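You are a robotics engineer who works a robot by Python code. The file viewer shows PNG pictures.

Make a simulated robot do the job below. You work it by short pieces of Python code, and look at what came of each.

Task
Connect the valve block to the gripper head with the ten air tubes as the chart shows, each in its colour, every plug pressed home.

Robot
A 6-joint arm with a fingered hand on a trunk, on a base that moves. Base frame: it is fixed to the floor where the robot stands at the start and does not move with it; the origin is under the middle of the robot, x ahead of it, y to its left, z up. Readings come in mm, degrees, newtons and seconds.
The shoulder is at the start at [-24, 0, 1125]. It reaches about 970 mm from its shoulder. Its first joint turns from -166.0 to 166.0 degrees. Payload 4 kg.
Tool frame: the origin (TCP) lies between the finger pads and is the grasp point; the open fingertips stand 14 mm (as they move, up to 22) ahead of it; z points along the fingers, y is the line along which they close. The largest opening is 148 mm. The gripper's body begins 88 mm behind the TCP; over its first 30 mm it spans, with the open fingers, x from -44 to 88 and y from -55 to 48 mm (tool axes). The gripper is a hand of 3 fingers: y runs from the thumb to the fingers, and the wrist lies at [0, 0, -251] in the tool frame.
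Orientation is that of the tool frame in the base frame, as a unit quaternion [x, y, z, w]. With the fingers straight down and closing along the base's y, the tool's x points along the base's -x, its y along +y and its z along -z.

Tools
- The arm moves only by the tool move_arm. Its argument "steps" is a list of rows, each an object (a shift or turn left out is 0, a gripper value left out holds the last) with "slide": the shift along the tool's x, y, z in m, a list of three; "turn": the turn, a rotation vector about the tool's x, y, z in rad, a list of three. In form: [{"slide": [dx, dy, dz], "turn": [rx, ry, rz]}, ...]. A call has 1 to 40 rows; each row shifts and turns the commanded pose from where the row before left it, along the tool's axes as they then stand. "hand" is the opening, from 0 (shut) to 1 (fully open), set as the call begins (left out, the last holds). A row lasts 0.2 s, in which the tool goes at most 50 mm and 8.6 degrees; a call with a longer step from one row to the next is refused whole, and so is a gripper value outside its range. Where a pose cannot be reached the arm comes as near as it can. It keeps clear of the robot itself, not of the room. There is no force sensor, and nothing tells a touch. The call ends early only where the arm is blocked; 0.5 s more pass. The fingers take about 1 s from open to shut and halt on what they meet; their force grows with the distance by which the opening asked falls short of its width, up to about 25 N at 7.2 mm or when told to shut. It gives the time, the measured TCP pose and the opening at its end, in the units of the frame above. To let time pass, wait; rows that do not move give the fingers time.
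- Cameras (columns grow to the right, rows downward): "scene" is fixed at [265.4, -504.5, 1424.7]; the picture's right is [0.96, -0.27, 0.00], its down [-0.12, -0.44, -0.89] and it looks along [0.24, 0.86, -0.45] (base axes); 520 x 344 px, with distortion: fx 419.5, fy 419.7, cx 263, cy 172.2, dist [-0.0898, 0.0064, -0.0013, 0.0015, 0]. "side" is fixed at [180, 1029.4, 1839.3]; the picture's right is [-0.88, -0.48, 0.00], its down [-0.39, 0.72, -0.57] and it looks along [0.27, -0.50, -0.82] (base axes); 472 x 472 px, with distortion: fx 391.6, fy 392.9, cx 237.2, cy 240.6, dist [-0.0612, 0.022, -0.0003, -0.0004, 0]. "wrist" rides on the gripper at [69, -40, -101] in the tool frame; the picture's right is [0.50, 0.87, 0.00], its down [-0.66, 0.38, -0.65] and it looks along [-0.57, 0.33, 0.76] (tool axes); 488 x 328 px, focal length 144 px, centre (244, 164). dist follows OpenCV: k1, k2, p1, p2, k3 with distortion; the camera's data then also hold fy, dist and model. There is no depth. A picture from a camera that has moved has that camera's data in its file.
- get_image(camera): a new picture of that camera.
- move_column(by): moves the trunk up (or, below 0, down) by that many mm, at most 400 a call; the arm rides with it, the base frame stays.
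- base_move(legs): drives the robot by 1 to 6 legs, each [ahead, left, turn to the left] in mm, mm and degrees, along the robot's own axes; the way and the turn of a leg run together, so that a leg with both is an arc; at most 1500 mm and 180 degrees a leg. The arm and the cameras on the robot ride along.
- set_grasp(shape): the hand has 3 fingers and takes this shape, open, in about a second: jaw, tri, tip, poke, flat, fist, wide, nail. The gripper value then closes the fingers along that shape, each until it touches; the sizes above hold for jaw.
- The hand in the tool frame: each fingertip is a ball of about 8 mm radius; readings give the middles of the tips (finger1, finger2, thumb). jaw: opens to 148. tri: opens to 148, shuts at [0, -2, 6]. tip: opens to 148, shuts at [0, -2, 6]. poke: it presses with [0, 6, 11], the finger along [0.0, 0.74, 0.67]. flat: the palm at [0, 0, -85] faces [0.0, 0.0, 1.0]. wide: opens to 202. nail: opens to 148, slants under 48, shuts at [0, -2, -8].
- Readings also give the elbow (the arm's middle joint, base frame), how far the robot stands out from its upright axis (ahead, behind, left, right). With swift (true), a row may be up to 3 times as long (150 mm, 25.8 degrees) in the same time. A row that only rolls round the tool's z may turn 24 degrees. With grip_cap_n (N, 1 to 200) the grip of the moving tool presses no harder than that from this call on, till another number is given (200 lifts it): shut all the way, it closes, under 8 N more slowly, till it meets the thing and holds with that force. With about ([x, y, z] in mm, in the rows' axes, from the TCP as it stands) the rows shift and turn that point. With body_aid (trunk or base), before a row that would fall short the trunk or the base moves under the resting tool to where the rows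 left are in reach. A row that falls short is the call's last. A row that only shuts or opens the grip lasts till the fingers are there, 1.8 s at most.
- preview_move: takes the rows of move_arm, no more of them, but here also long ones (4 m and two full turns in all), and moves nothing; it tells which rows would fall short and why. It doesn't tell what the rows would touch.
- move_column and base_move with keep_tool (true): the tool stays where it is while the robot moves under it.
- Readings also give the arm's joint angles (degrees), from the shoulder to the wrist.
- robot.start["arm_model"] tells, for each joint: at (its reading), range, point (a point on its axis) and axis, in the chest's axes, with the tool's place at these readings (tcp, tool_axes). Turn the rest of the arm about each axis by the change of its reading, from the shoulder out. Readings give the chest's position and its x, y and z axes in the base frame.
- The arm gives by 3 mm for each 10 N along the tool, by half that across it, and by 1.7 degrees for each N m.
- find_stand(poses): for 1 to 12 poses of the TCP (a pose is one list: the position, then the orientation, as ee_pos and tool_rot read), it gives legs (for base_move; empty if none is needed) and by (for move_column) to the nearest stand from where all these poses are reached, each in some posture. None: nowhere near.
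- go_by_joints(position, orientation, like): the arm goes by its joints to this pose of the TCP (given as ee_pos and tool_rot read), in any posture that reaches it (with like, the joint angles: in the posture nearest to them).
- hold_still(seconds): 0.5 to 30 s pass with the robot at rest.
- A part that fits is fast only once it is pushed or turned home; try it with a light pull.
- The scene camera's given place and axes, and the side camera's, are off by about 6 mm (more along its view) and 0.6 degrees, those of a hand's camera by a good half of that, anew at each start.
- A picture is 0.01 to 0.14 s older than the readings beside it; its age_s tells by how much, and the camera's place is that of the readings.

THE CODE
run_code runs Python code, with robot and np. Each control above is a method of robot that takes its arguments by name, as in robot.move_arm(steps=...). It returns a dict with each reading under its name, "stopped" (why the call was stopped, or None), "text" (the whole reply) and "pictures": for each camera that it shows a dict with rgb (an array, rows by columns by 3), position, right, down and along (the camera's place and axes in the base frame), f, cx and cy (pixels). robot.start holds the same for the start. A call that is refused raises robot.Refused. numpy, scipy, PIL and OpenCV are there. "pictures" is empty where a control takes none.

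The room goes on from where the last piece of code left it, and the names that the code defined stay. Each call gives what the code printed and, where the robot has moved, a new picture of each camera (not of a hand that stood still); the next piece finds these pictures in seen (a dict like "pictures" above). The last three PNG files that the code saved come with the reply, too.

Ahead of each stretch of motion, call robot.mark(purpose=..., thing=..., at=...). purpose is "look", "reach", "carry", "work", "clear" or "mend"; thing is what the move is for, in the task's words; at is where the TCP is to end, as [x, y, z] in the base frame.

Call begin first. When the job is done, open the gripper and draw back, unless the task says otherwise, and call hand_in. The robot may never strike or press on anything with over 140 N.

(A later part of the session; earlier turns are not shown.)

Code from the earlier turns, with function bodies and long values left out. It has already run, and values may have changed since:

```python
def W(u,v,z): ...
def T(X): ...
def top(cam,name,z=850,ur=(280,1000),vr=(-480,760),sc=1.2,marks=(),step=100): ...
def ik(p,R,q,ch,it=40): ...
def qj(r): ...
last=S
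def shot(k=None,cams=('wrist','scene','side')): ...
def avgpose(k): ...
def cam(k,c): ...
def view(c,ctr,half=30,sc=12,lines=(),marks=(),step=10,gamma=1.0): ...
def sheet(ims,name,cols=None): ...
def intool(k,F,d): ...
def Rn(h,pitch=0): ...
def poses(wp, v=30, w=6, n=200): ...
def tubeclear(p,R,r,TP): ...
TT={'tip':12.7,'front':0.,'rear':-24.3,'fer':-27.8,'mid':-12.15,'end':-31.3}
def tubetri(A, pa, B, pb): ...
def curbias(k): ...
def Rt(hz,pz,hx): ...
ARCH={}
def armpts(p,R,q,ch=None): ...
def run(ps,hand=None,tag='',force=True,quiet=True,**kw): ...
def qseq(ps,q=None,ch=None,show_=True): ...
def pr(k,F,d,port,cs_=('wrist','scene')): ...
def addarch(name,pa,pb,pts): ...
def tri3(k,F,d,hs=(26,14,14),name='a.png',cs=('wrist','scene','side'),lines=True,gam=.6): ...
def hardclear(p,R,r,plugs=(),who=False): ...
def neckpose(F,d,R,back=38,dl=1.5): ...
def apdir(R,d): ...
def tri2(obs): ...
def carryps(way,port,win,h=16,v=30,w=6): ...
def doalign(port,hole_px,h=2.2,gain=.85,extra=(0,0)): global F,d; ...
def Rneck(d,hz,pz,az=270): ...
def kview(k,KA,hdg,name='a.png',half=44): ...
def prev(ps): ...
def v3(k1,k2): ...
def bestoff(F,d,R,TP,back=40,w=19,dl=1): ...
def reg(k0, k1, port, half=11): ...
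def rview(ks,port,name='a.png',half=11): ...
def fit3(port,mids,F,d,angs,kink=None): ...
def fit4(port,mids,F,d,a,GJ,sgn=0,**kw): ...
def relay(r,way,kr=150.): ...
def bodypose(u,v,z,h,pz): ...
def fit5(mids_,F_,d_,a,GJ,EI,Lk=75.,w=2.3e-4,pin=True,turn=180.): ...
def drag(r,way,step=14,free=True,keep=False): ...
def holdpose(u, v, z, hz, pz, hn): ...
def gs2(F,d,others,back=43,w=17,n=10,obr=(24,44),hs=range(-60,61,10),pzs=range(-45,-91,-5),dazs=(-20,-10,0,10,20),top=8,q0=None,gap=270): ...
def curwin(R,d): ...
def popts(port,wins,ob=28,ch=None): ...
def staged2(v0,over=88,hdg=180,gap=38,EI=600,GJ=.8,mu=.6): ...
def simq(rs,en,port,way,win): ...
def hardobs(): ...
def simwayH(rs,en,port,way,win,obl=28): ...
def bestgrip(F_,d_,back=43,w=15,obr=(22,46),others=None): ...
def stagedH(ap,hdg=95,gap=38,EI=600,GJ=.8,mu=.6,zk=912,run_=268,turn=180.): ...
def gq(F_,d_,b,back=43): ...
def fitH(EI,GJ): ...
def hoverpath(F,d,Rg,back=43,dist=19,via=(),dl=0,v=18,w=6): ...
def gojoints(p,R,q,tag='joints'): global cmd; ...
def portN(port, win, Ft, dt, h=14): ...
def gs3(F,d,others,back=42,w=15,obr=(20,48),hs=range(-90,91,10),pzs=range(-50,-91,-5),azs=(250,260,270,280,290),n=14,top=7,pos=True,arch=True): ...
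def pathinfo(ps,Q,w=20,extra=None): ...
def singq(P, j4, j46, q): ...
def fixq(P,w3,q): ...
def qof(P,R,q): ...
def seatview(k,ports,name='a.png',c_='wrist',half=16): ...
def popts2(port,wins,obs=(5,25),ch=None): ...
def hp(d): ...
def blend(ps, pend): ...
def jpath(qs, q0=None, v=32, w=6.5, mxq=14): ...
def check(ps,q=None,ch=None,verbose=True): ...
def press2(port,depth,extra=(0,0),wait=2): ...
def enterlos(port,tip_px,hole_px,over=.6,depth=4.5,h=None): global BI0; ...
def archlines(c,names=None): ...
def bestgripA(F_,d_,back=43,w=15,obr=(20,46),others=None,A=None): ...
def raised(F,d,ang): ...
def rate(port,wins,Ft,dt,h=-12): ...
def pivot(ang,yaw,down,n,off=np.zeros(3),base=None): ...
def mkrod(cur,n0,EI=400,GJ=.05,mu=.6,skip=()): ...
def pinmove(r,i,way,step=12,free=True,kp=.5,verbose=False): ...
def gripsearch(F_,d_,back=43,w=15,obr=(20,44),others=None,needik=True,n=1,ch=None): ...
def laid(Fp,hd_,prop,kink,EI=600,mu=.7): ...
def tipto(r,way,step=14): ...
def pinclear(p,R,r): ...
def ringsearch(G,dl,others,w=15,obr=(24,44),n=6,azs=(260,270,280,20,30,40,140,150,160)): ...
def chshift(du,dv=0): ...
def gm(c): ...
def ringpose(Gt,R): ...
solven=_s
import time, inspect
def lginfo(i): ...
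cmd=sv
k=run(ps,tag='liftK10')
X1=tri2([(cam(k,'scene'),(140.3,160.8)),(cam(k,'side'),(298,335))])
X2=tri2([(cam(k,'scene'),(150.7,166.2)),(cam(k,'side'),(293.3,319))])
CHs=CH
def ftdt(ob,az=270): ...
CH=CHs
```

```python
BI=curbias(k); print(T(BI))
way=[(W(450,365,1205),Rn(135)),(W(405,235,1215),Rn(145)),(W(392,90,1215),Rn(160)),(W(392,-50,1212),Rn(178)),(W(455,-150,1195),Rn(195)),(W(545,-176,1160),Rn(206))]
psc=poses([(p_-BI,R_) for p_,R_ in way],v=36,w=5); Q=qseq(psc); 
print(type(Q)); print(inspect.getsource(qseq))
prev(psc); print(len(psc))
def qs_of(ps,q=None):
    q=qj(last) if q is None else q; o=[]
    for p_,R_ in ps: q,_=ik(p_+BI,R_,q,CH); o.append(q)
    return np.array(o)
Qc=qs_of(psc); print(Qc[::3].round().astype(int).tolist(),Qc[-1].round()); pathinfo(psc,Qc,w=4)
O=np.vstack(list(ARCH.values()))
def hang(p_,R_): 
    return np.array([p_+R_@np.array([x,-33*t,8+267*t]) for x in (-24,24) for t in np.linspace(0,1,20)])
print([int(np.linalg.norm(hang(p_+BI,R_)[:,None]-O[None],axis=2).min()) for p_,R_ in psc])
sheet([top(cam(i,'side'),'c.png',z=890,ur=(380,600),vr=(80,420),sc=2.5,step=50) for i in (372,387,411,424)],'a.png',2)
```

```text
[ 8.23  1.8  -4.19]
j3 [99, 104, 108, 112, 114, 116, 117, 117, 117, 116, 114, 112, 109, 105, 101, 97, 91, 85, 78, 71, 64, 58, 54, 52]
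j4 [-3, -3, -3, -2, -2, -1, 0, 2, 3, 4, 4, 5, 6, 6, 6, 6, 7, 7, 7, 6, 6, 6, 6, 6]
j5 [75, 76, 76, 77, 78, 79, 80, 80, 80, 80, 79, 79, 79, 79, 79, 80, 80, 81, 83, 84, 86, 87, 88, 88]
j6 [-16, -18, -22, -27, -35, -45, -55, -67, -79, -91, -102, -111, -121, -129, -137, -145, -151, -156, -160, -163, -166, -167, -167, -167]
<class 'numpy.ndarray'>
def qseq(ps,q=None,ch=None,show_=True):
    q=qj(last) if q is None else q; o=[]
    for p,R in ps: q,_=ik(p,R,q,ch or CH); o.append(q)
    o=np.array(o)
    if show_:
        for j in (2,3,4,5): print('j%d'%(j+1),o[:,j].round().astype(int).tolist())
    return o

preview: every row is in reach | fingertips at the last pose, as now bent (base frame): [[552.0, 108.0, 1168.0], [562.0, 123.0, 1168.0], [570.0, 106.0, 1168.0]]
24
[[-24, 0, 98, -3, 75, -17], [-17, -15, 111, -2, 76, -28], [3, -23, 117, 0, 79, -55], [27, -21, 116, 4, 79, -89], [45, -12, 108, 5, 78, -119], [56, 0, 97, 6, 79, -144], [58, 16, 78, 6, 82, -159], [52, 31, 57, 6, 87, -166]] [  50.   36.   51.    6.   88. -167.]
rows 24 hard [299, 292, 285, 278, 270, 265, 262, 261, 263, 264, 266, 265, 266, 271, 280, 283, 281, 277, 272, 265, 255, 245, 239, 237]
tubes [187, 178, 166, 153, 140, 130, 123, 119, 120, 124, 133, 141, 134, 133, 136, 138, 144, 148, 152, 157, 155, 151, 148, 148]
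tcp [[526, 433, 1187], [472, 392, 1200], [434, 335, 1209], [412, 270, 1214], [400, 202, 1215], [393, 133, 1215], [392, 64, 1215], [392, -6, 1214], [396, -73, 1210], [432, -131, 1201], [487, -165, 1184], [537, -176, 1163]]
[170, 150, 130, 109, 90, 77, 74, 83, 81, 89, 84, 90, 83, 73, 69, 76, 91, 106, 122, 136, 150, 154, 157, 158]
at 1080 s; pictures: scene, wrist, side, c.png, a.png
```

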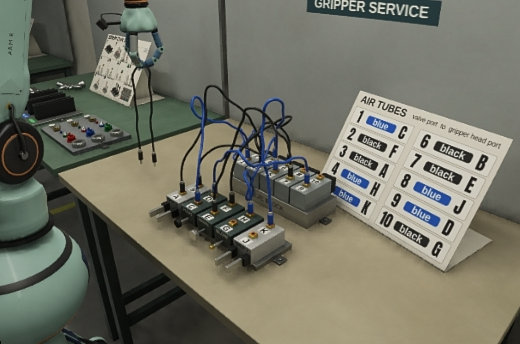

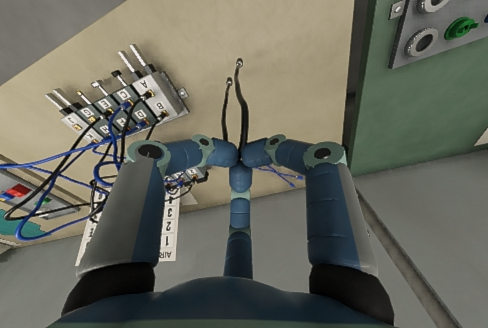

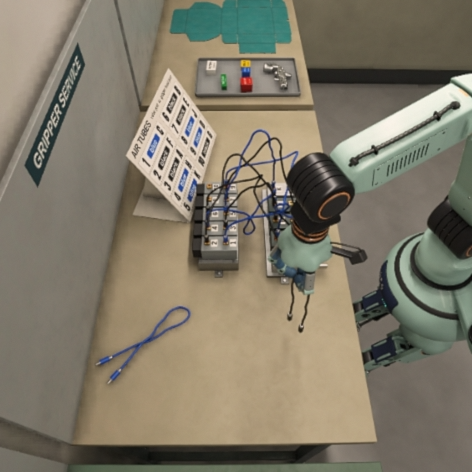

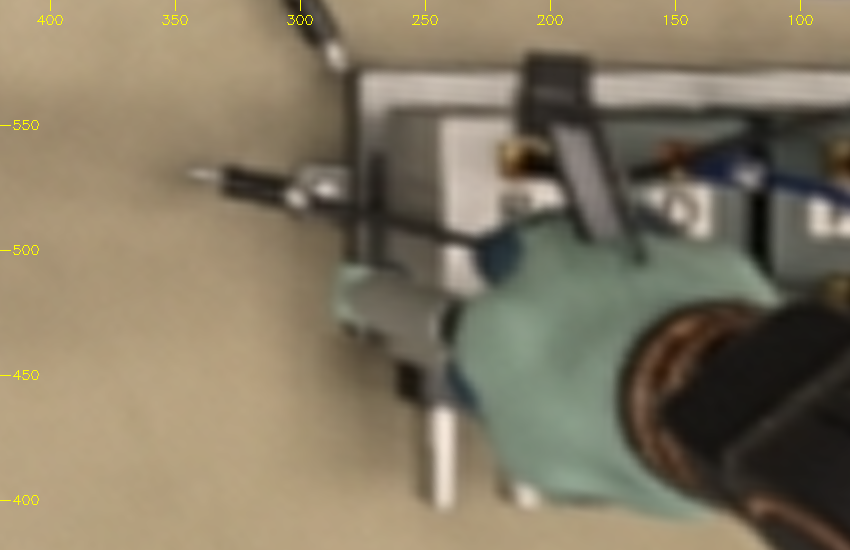

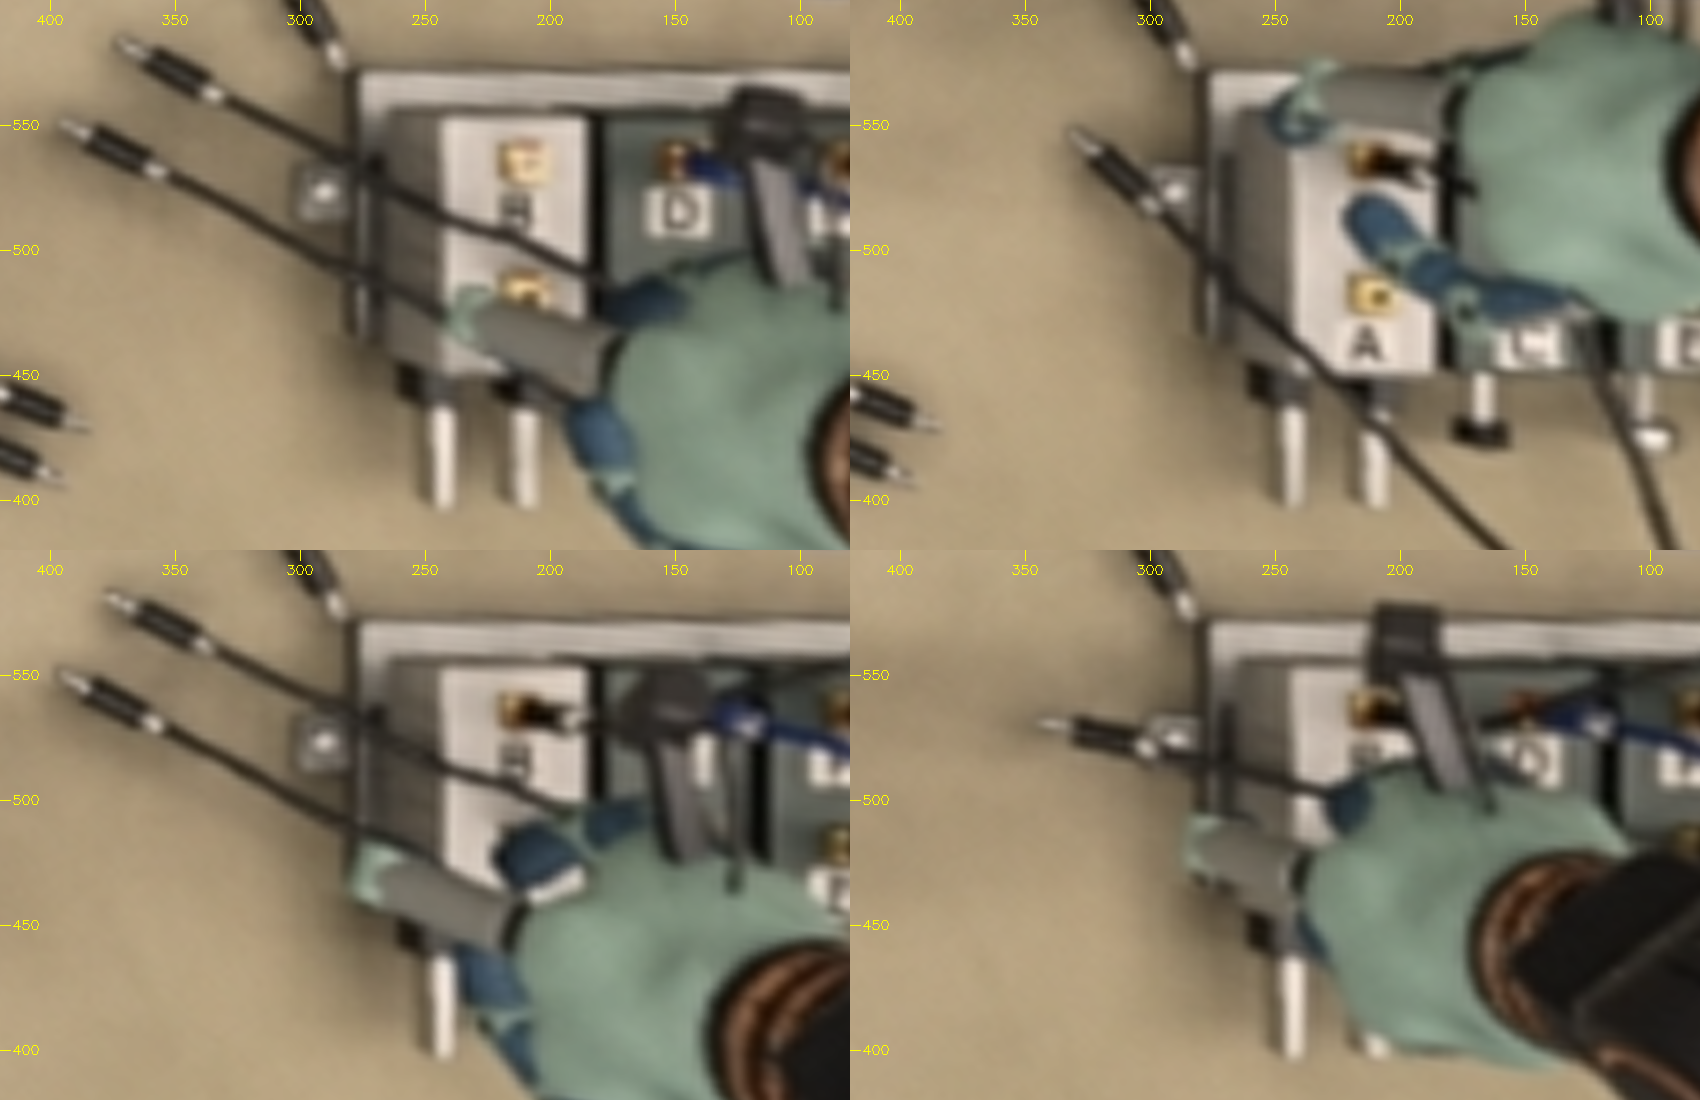

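```python
sv=cmd; cmd=psc[-1]
wl=[(W(535,-165,1134),Rn(207)),(W(492,-128,1112),Rn(208)),(W(447,-75,1073),Rt(121,-89,209)),(W(424,-18,1021),Rt(121,-87,209)),(W(422,24,973),Rt(121,-85,209)),(W(431,56,925),Rt(121,-83,209))]
psl=poses([(p_-BI,R_) for p_,R_ in wl],v=22,w=4); cmd=sv
Ql=qs_of(psl,Qc[-1]); print(Ql[::3].round().astype(int).tolist()); pathinfo(psl,Ql,w=4)
robot.mark(purpose='carry',thing='black tube for 10-G',at=[float(x) for x in psc[-1][0]+BI])
k=run(psc,tag='carryK10')
```

```text
[[50, 35, 55, 6, 86, -167], [51, 25, 76, 6, 74, -170], [51, 18, 93, 7, 65, -173], [50, 13, 106, 7, 58, -173], [47, 12, 116, 8, 50, -171], [42, 15, 122, 10, 43, -169], [39, 19, 123, 11, 39, -168]]
rows 19 hard [227, 207, 193, 183, 172, 162, 153, 144, 136, 129, 118, 104, 89, 73, 57, 40, 23, 12, 8]
tubes [143, 131, 119, 103, 84, 65, 47, 31, 17, 12, 18, 25, 18, 12, 11, 14, 18, 17, 16]
tcp [[543, -173, 1150], [519, -151, 1124], [488, -124, 1110], [462, -96, 1090], [442, -66, 1066], [428, -36, 1039], [423, -6, 1008], [422, 22, 975], [427, 47, 940], [431, 56, 925]]
t=1085.6 stop: None TCP(uvz) [ 547.13 -175.86 1159.5 ] err(uvz) [10.36  1.94 -4.69] rot [-0.   -0.11  0.14] w 1.4 [[9.5, 5.6, -6.6], [-8.7, 5.8, -6.6], [-0.1, -9.9, -5.9]] q [  50.   36.   51.    6.   88. -167.]
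at 1086 s; pictures: scene, wrist, side
```

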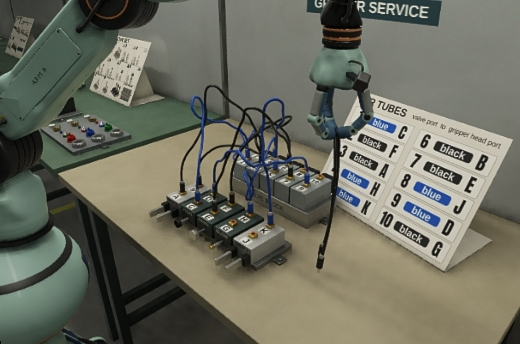

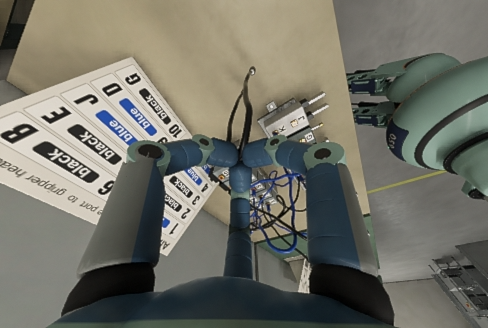

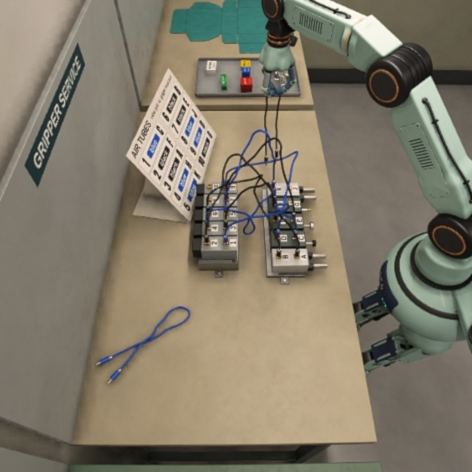

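```python
time.sleep(2.0); shot(k)
sheet([view(cam(k,'scene'),(325,215),70,6,gamma=.8,step=10),view(cam(k,'side'),(272,140),42,10,gamma=.8,step=10),view(cam(k,'wrist'),(243,95),42,10,gamma=.8,step=10),view(cam(k,'side'),(255,210),52,8,[cam(k,'side').proj(ARCH['1C'])],gamma=.8,step=10)],'a.png',2)
```

```text
at 1087 s; pictures: a.png
```

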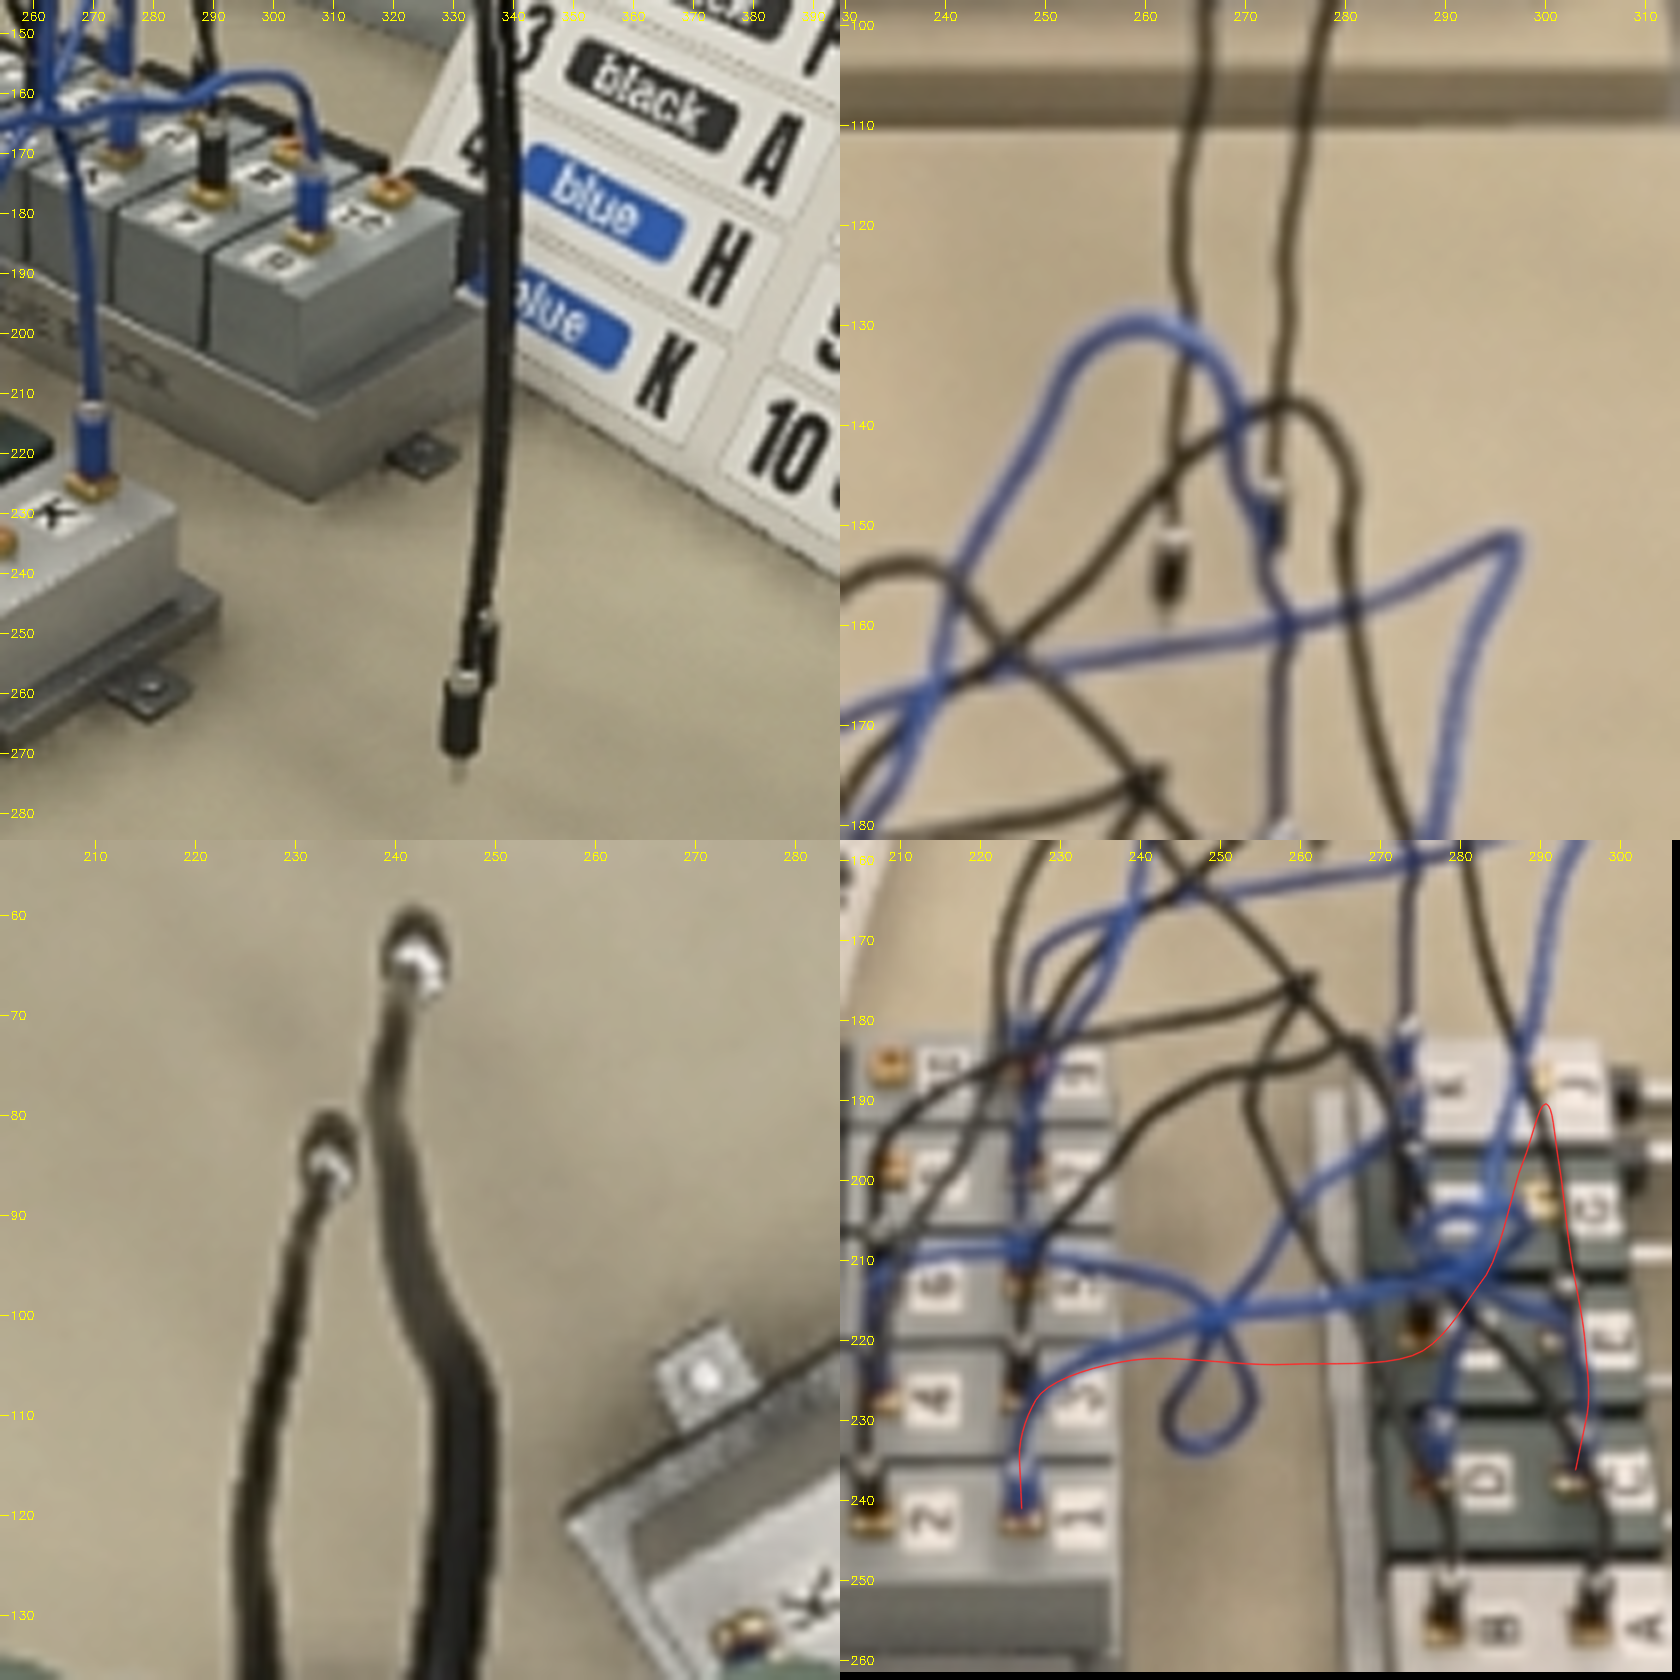

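```python
addarch('1C','C','1',[(492,163,990),(508,172,1050),(522,188,1100),(535,205,1135),(548,232,1140),(552,245,1110),(565,228,1080),(605,212,1068),(655,203,1048),(680,200,1015)])
wl=[(W(568,-174,1146),Rn(206)),(W(566,-166,1130),Rn(206)),(W(515,-128,1110),Rn(205)),(W(456,-76,1073),Rt(121,-89,204)),(W(426,-18,1021),Rt(121,-87,205)),(W(424,24,973),Rt(121,-85,207)),(W(433,56,925),Rt(121,-83,208))]
psl=poses([(p_-BI,R_) for p_,R_ in wl],v=22,w=4)
Ql=qs_of(psl); print(Ql[:,5].round().astype(int).tolist()); pathinfo(psl,Ql,w=4); prev(psl)
```

```text
1C length 483
[-166, -165, -165, -165, -165, -166, -166, -167, -167, -167, -167, -168, -168, -168, -167, -167, -167, -167, -167, -166, -166]
rows 21 hard [235, 223, 203, 189, 179, 169, 159, 151, 143, 136, 129, 124, 115, 102, 87, 71, 55, 39, 22, 11, 7]
tubes [147, 144, 131, 117, 105, 95, 76, 58, 40, 24, 10, 5, 13, 21, 16, 9, 9, 12, 16, 15, 15]
tcp [[555, -176, 1157], [563, -162, 1126], [530, -139, 1115], [498, -115, 1102], [469, -90, 1084], [446, -62, 1062], [430, -33, 1036], [425, -4, 1006], [424, 23, 974], [429, 47, 940], [433, 56, 925]]
preview: every row is in reach | fingertips at the last pose, as now bent (base frame): [[342.0, 255.0, 934.0], [351.0, 270.0, 933.0], [360.0, 254.0, 932.0]]
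at 1087 s; pictures: scene, wrist, side
```

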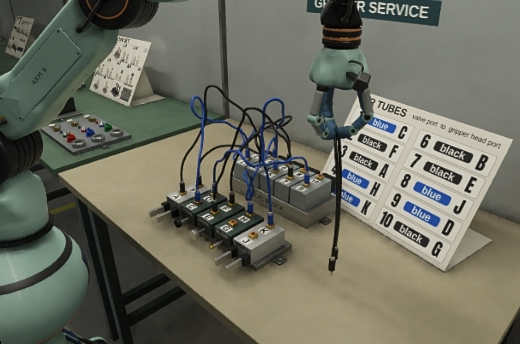

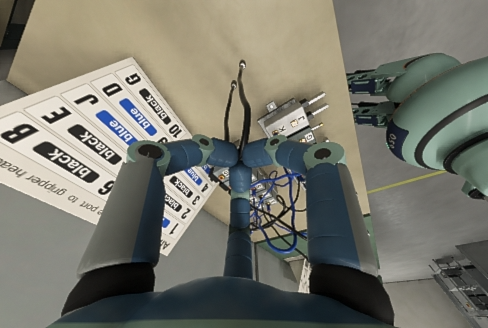

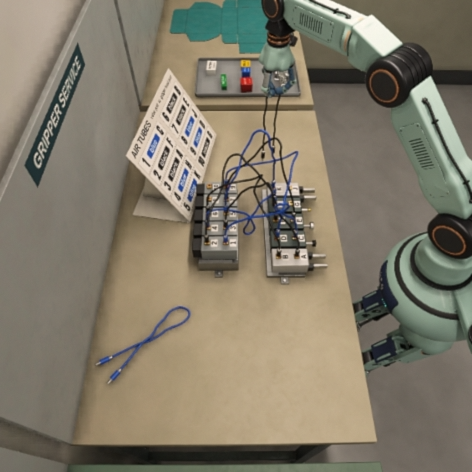

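```python
robot.mark(purpose='carry',thing='black tube for 10-G, laid over the head so its plugs slope',at=[float(x) for x in psl[-1][0]+BI])
k=run(psl,tag='layK10')
sheet([view(cam(k,'scene'),(270,235),85,5,gamma=.8,step=10),top(cam(k,'side'),'c.png',z=890,ur=(380,640),vr=(-260,110),sc=2.5,step=50)],'a.png',2)
```

```text
t=1091.9 stop: None TCP(uvz) [433.04  54.44 926.  ] err(uvz) [ 8.27  0.24 -3.19] rot [-0.23  0.01 -0.21] w 1.5 [[9.5, 5.6, -6.6], [-8.7, 4.6, -7.0], [-0.1, -9.9, -5.9]] q [  39.   19.  123.   11.   39. -166.]
at 1092 s; pictures: scene, wrist, side, c.png, a.png
```

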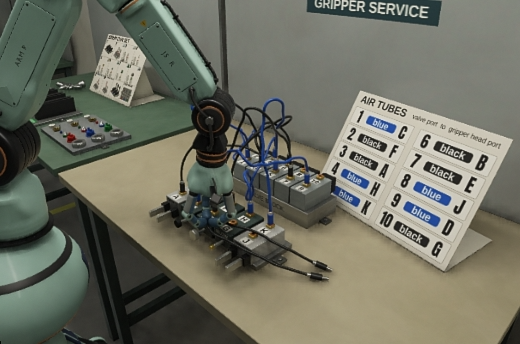

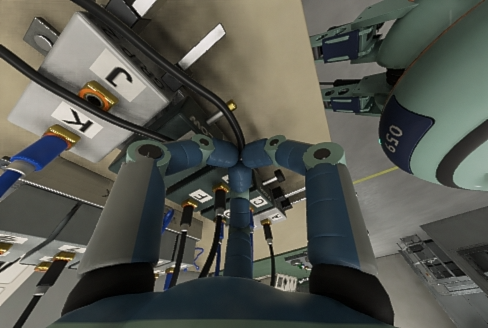

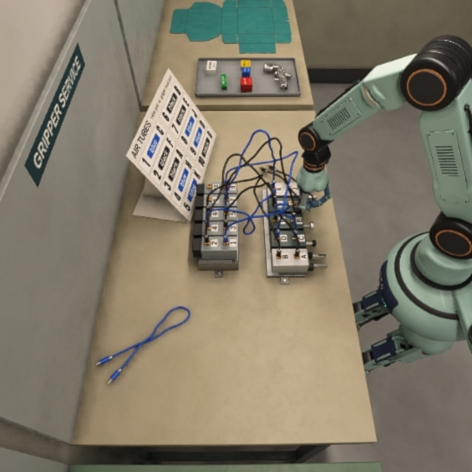

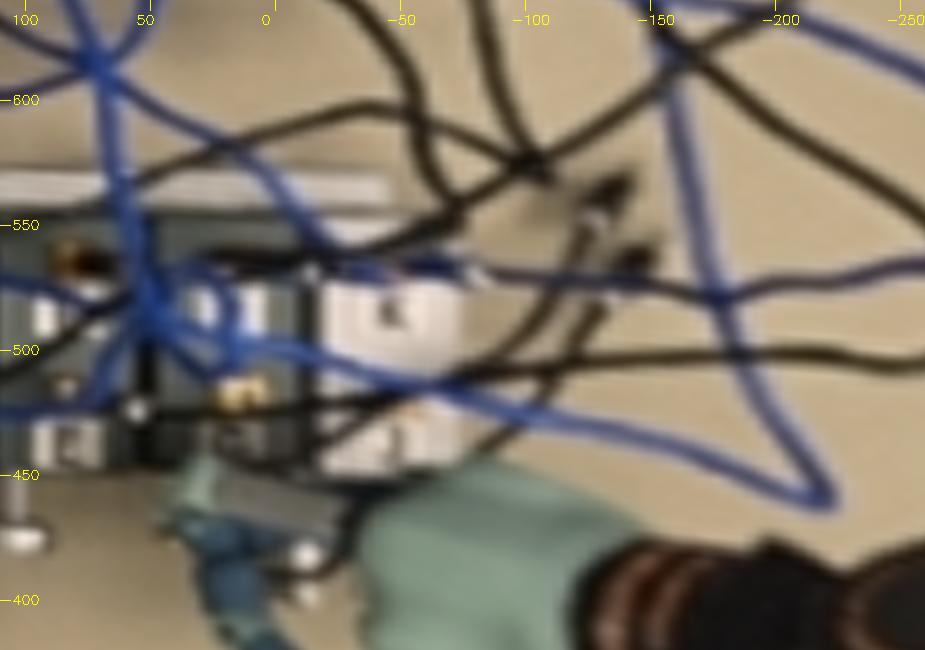

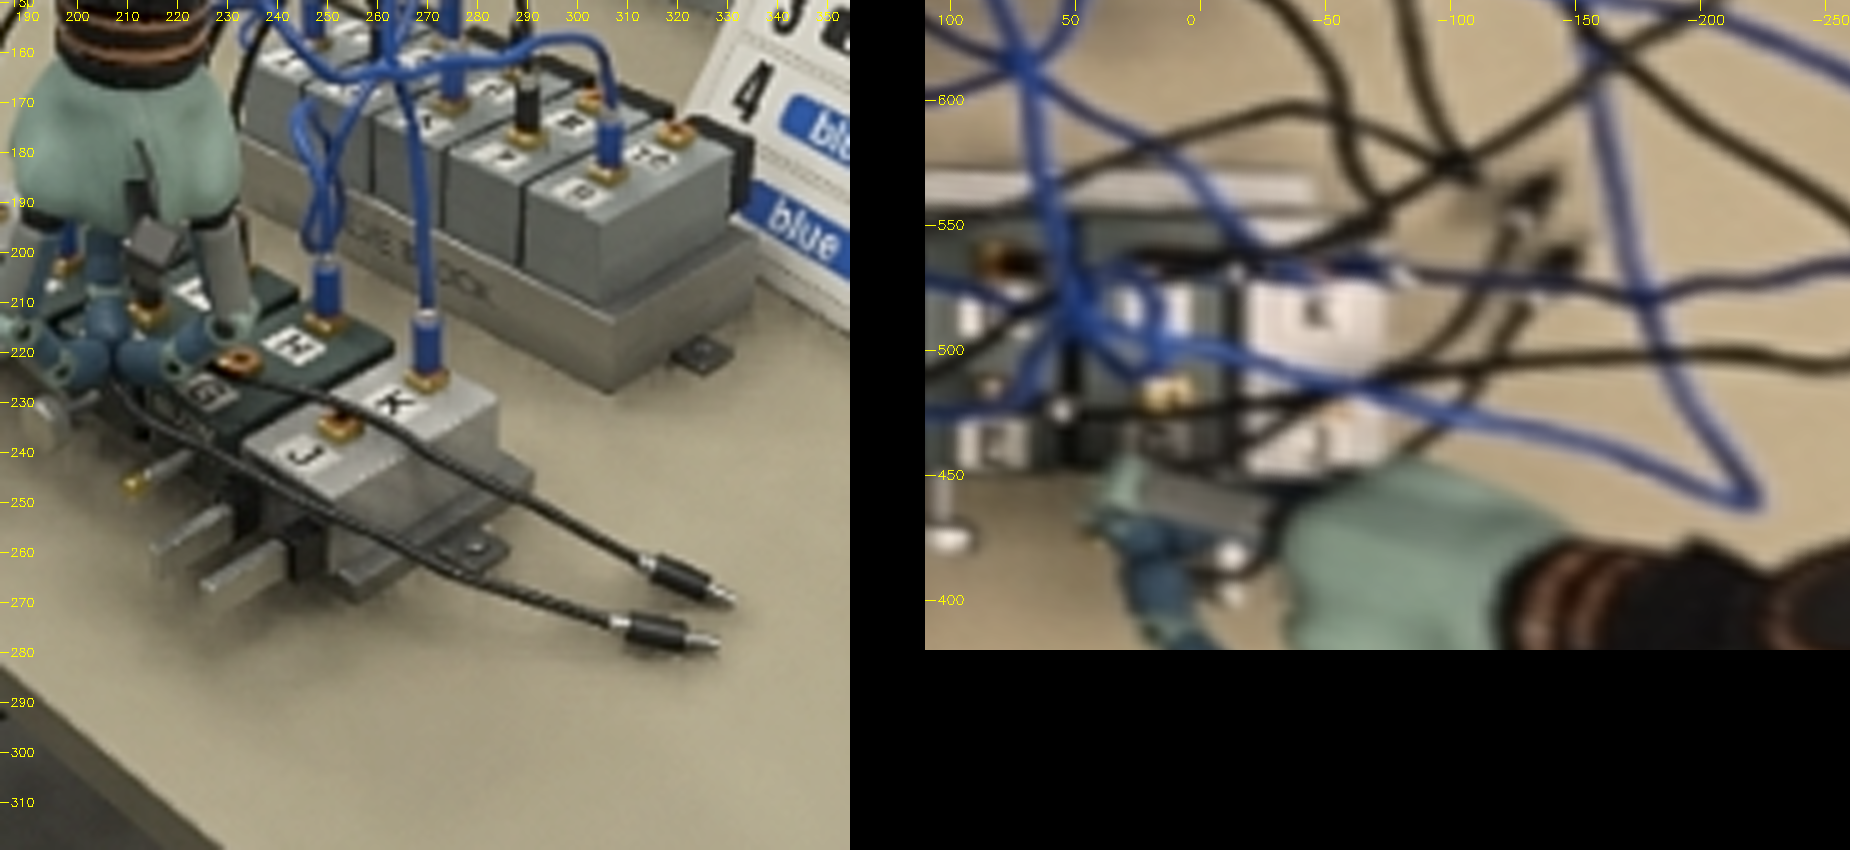

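```python
cs_,cw_=cam(k,'scene'),cam(k,'wrist')
view1=view(cw_,(130,110),120,7,gamma=.7,step=20); sheet([view1],'a.png',1)
print('front'); Lf=tubetri(cs_,[(210,230),(216,235),(230,243),(241,248),(251,252.5),(262,258),(272,263)],cw_,[(241,140),(236,122),(226,107),(213,96),(190,82),(165,62),(135,39),(100,12),(84,0)])
print('rear'); Lr=tubetri(cs_,[(232,225),(243,228),(253,231),(263,236),(273,242),(285,247)],cw_,[(170,138),(140,130),(110,118),(80,102),(50,84),(20,65),(0,51)])
```

```text
front
(210, 230) [418.  25. 927.] 0.2
(216, 235) [421.   9. 921.] 0.2
(230, 243) [435. -18. 907.] 0.4
(241, 248) [443. -42. 903.] 0.3
(251, 252.5) [453. -62. 897.] 2.5
(262, 258) [474. -72. 877.] 19.6
(272, 263) [495. -80. 856.] 31.2
rear
(232, 225) [465.  10. 924.] 0.3
(243, 228) [484.  -4. 914.] 0.2
(253, 231) [496. -22. 909.] 0.2
(263, 236) [511. -37. 896.] 0.1
(273, 242) [536. -44. 871.] 0.1
(285, 247) [537. -78. 875.] 2.0
at 1092 s; pictures: a.png
```

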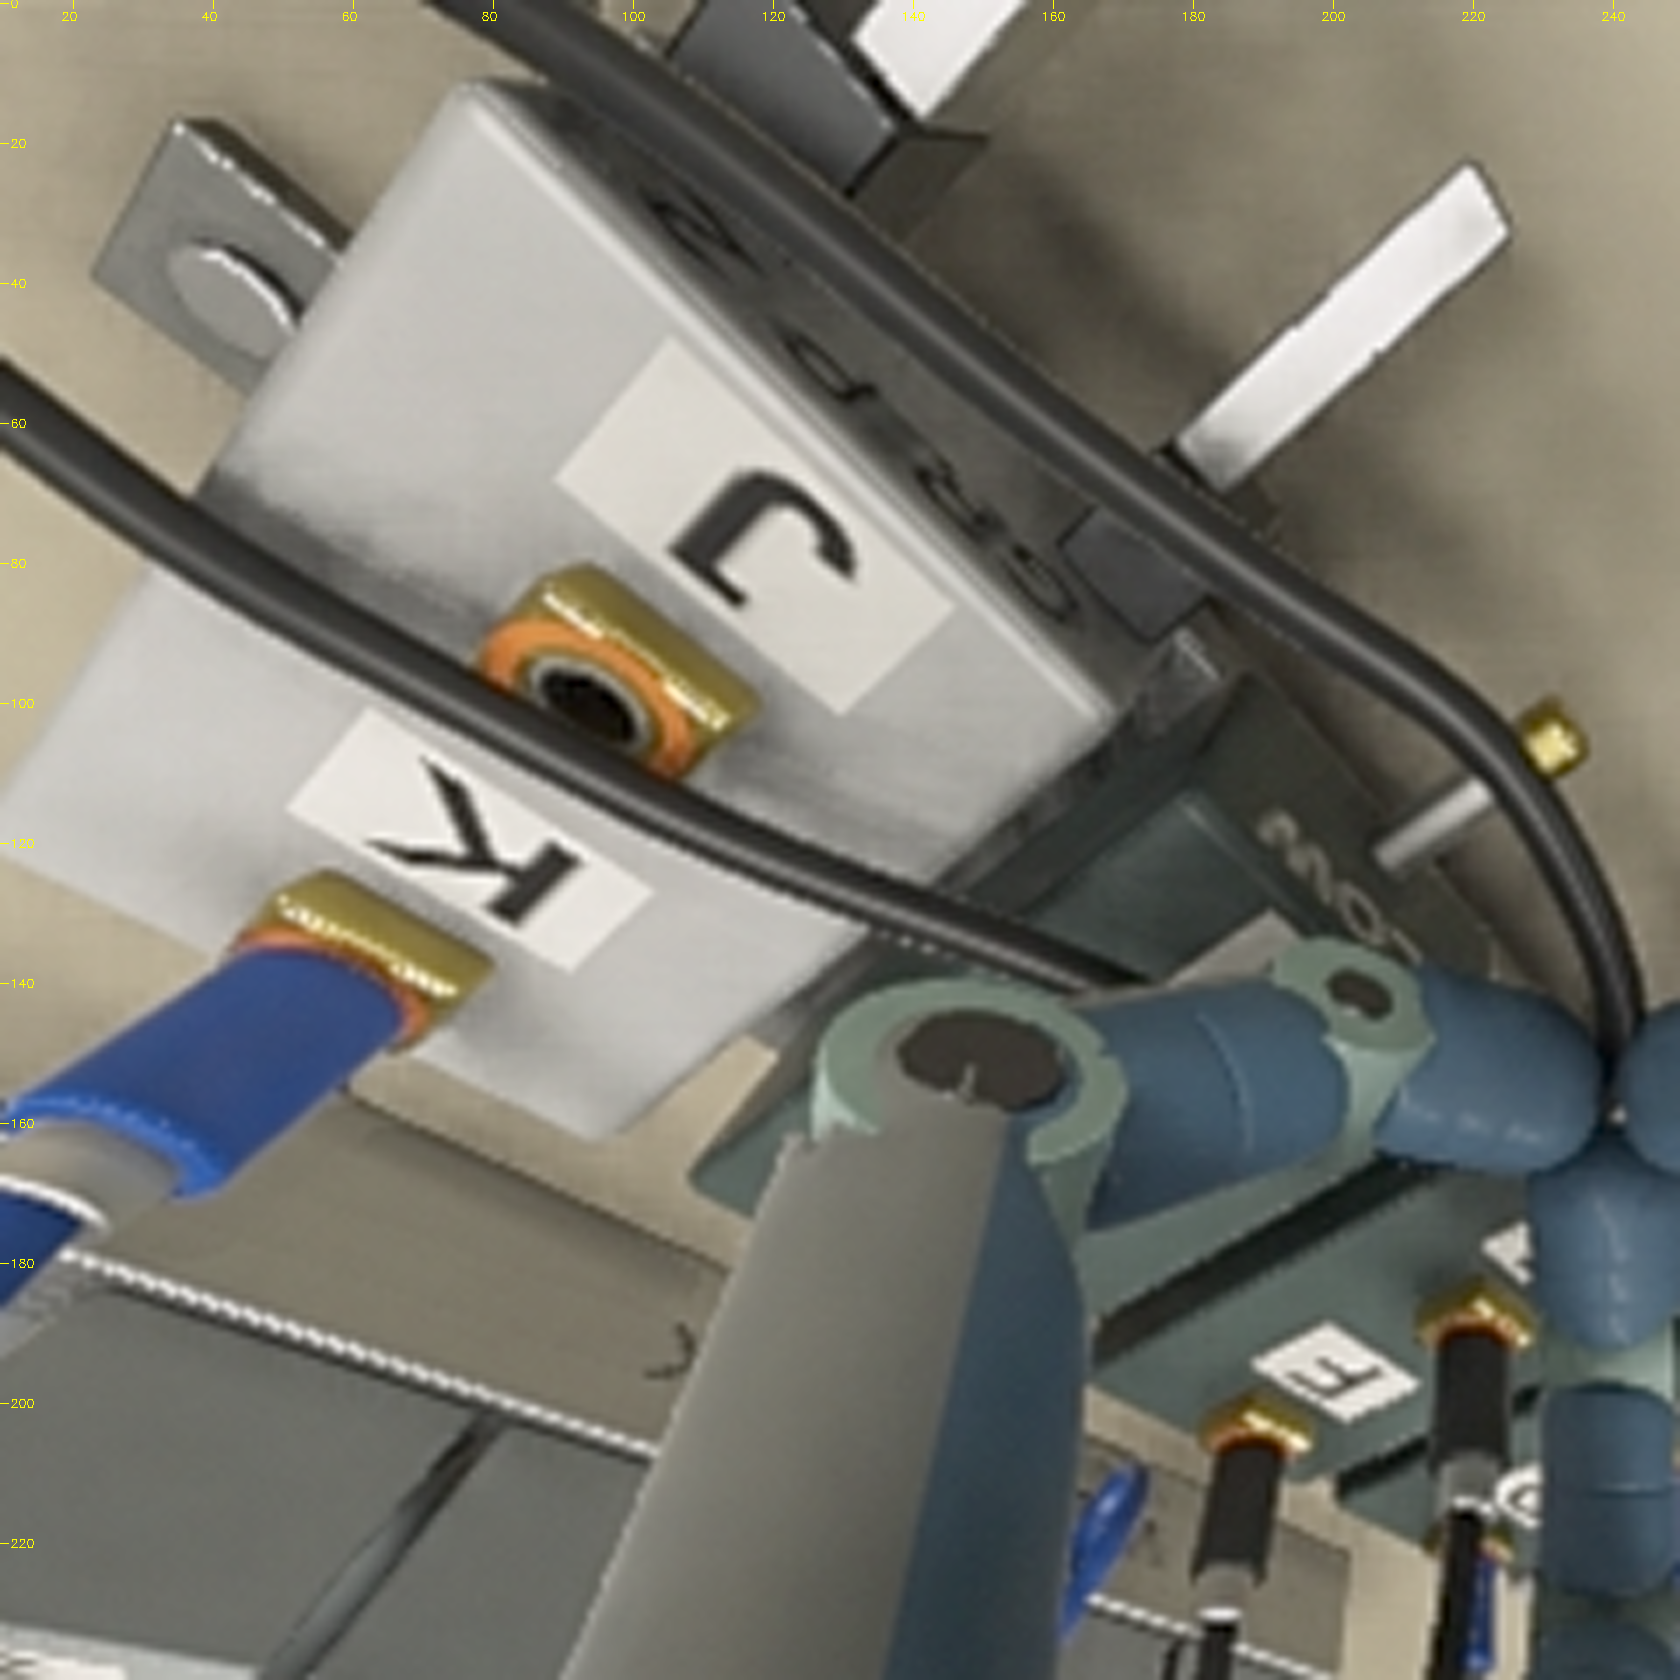

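```python
def plug_scene(k,tip,fer,zt=853.4,c_='scene',L=41.8):
    cc=cam(k,c_); A=cc.onz(np.array(tip,float),zt); r=cc.ray(np.array(fer,float)); s=np.arange(300,1500,.2); X=cc.p+s[:,None]*r; e=np.abs(np.linalg.norm(X-A,axis=1)-L); ok=X[:,2]>853
    idx=[i for i in range(1,len(s)-1) if e[i]<e[i-1] and e[i]<=e[i+1] and ok[i]]
    for i in idx: dd=(A-X[i])/np.linalg.norm(A-X[i]); print('tip',T(A).round(),'fer',T(X[i]).round(),np.round(hp(dd)),e[i].round(1))
plug_scene(k,(331.5,270),(313.5,261.8)); plug_scene(k,(328,279),(308.3,274))
print(TT)
sheet([view(cam(k,'scene'),(315,268),24,18,gamma=.8,step=5),view(cam(k,'side'),(270,163),20,21,gamma=.8,step=5)],'a.png',2)
```

```text
tip [ 568. -181.  853.] fer [ 546. -151.  870.] [306 -24] 0.0
tip [ 568. -181.  853.] fer [ 558. -141.  858.] [284  -6] 0.0
tip [ 541. -193.  853.] fer [ 514. -163.  865.] [312 -16] 0.0
{'tip': 14.0, 'front': 0.0, 'rear': -24.3, 'fer': -27.8, 'mid': -12.15, 'end': -31.3}
at 1092 s; pictures: a.png
```

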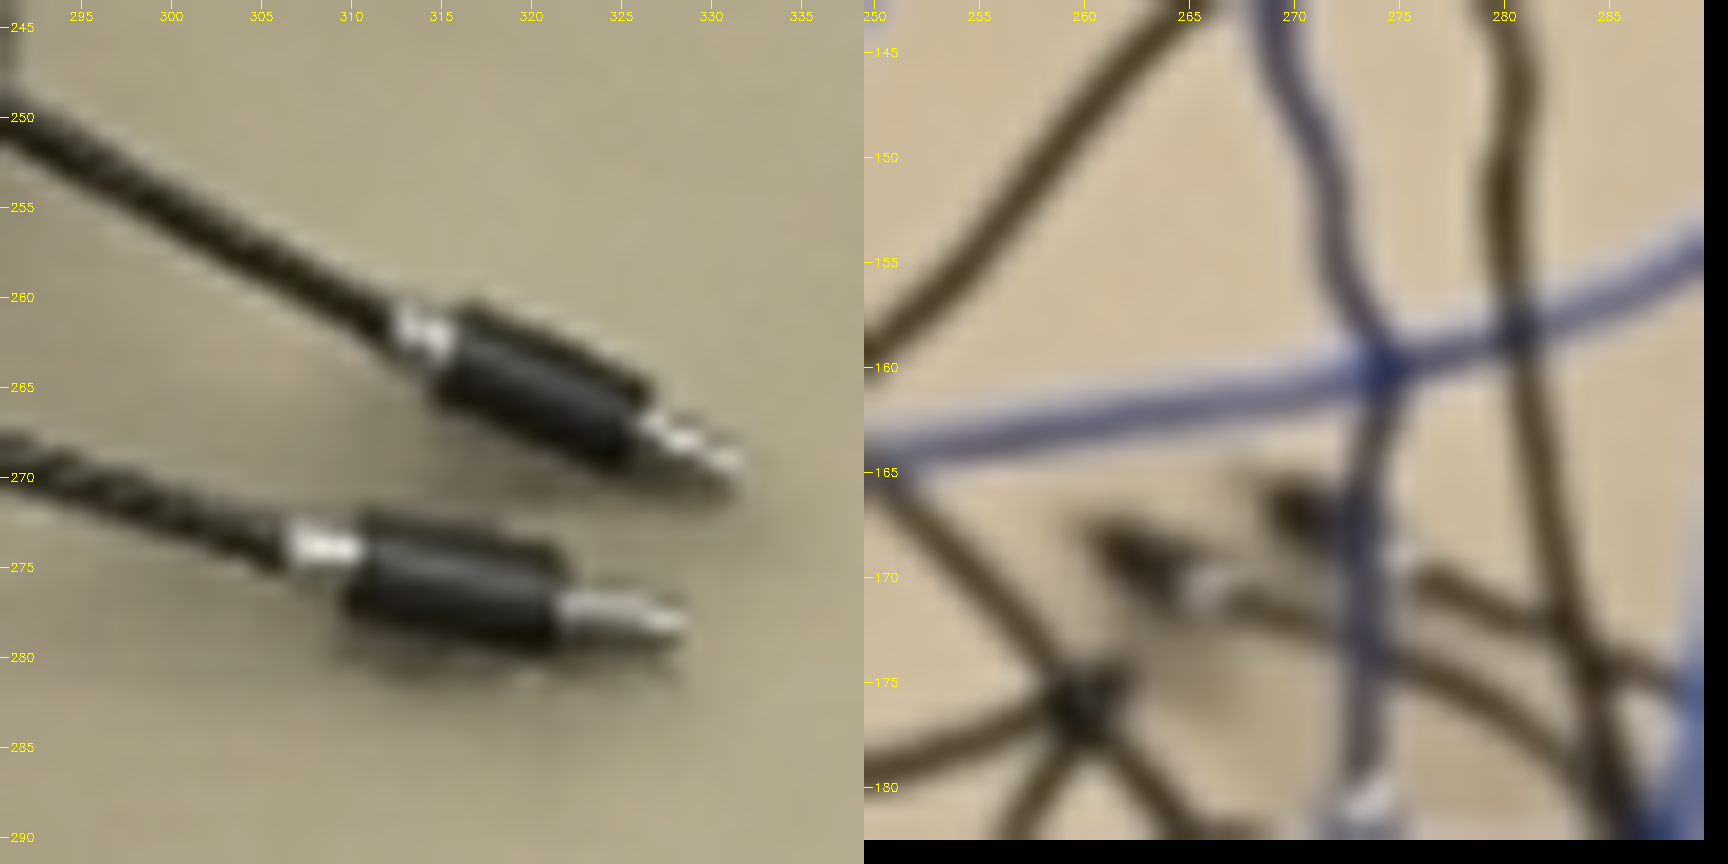

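```python
BI=curbias(k); R=cmd[1]
ps=poses([(W(434,58,950)-BI,R),(W(446,66,957)-BI,R),(W(445,73,927)-BI,R)],v=14,w=4)
Ql=qs_of(ps); pathinfo(ps,Ql,w=4)
robot.mark(purpose='carry',thing='black tube for 10-G, laid over the head so its plugs slope',at=[float(x) for x in ps[-1][0]+BI])
k=run(ps,tag='layK10b')
sheet([view(cam(k,'scene'),(270,235),75,6,gamma=.8,step=10),view(cam(k,'wrist'),(130,110),120,4,gamma=.7,step=20)],'a.png',2)
```

```text
rows 7 hard [13, 25, 27, 19, 12, 8, 5]
tubes [13, 12, 4, 1, 4, 7, 7]
tcp [[433, 54, 933], [441, 62, 955], [446, 72, 938], [445, 73, 927]]
t=1093.6 stop: None TCP(uvz) [443.91  73.   927.9 ] err(uvz) [ 7.22 -0.07 -2.41] rot [-0.1  -0.01  0.2 ] w 1.5 [[9.5, 5.6, -6.6], [-8.7, 4.6, -7.0], [-0.1, -9.9, -5.9]] q [  36.   19.  123.   11.   39. -163.]
at 1094 s; pictures: scene, wrist, side, a.png
```

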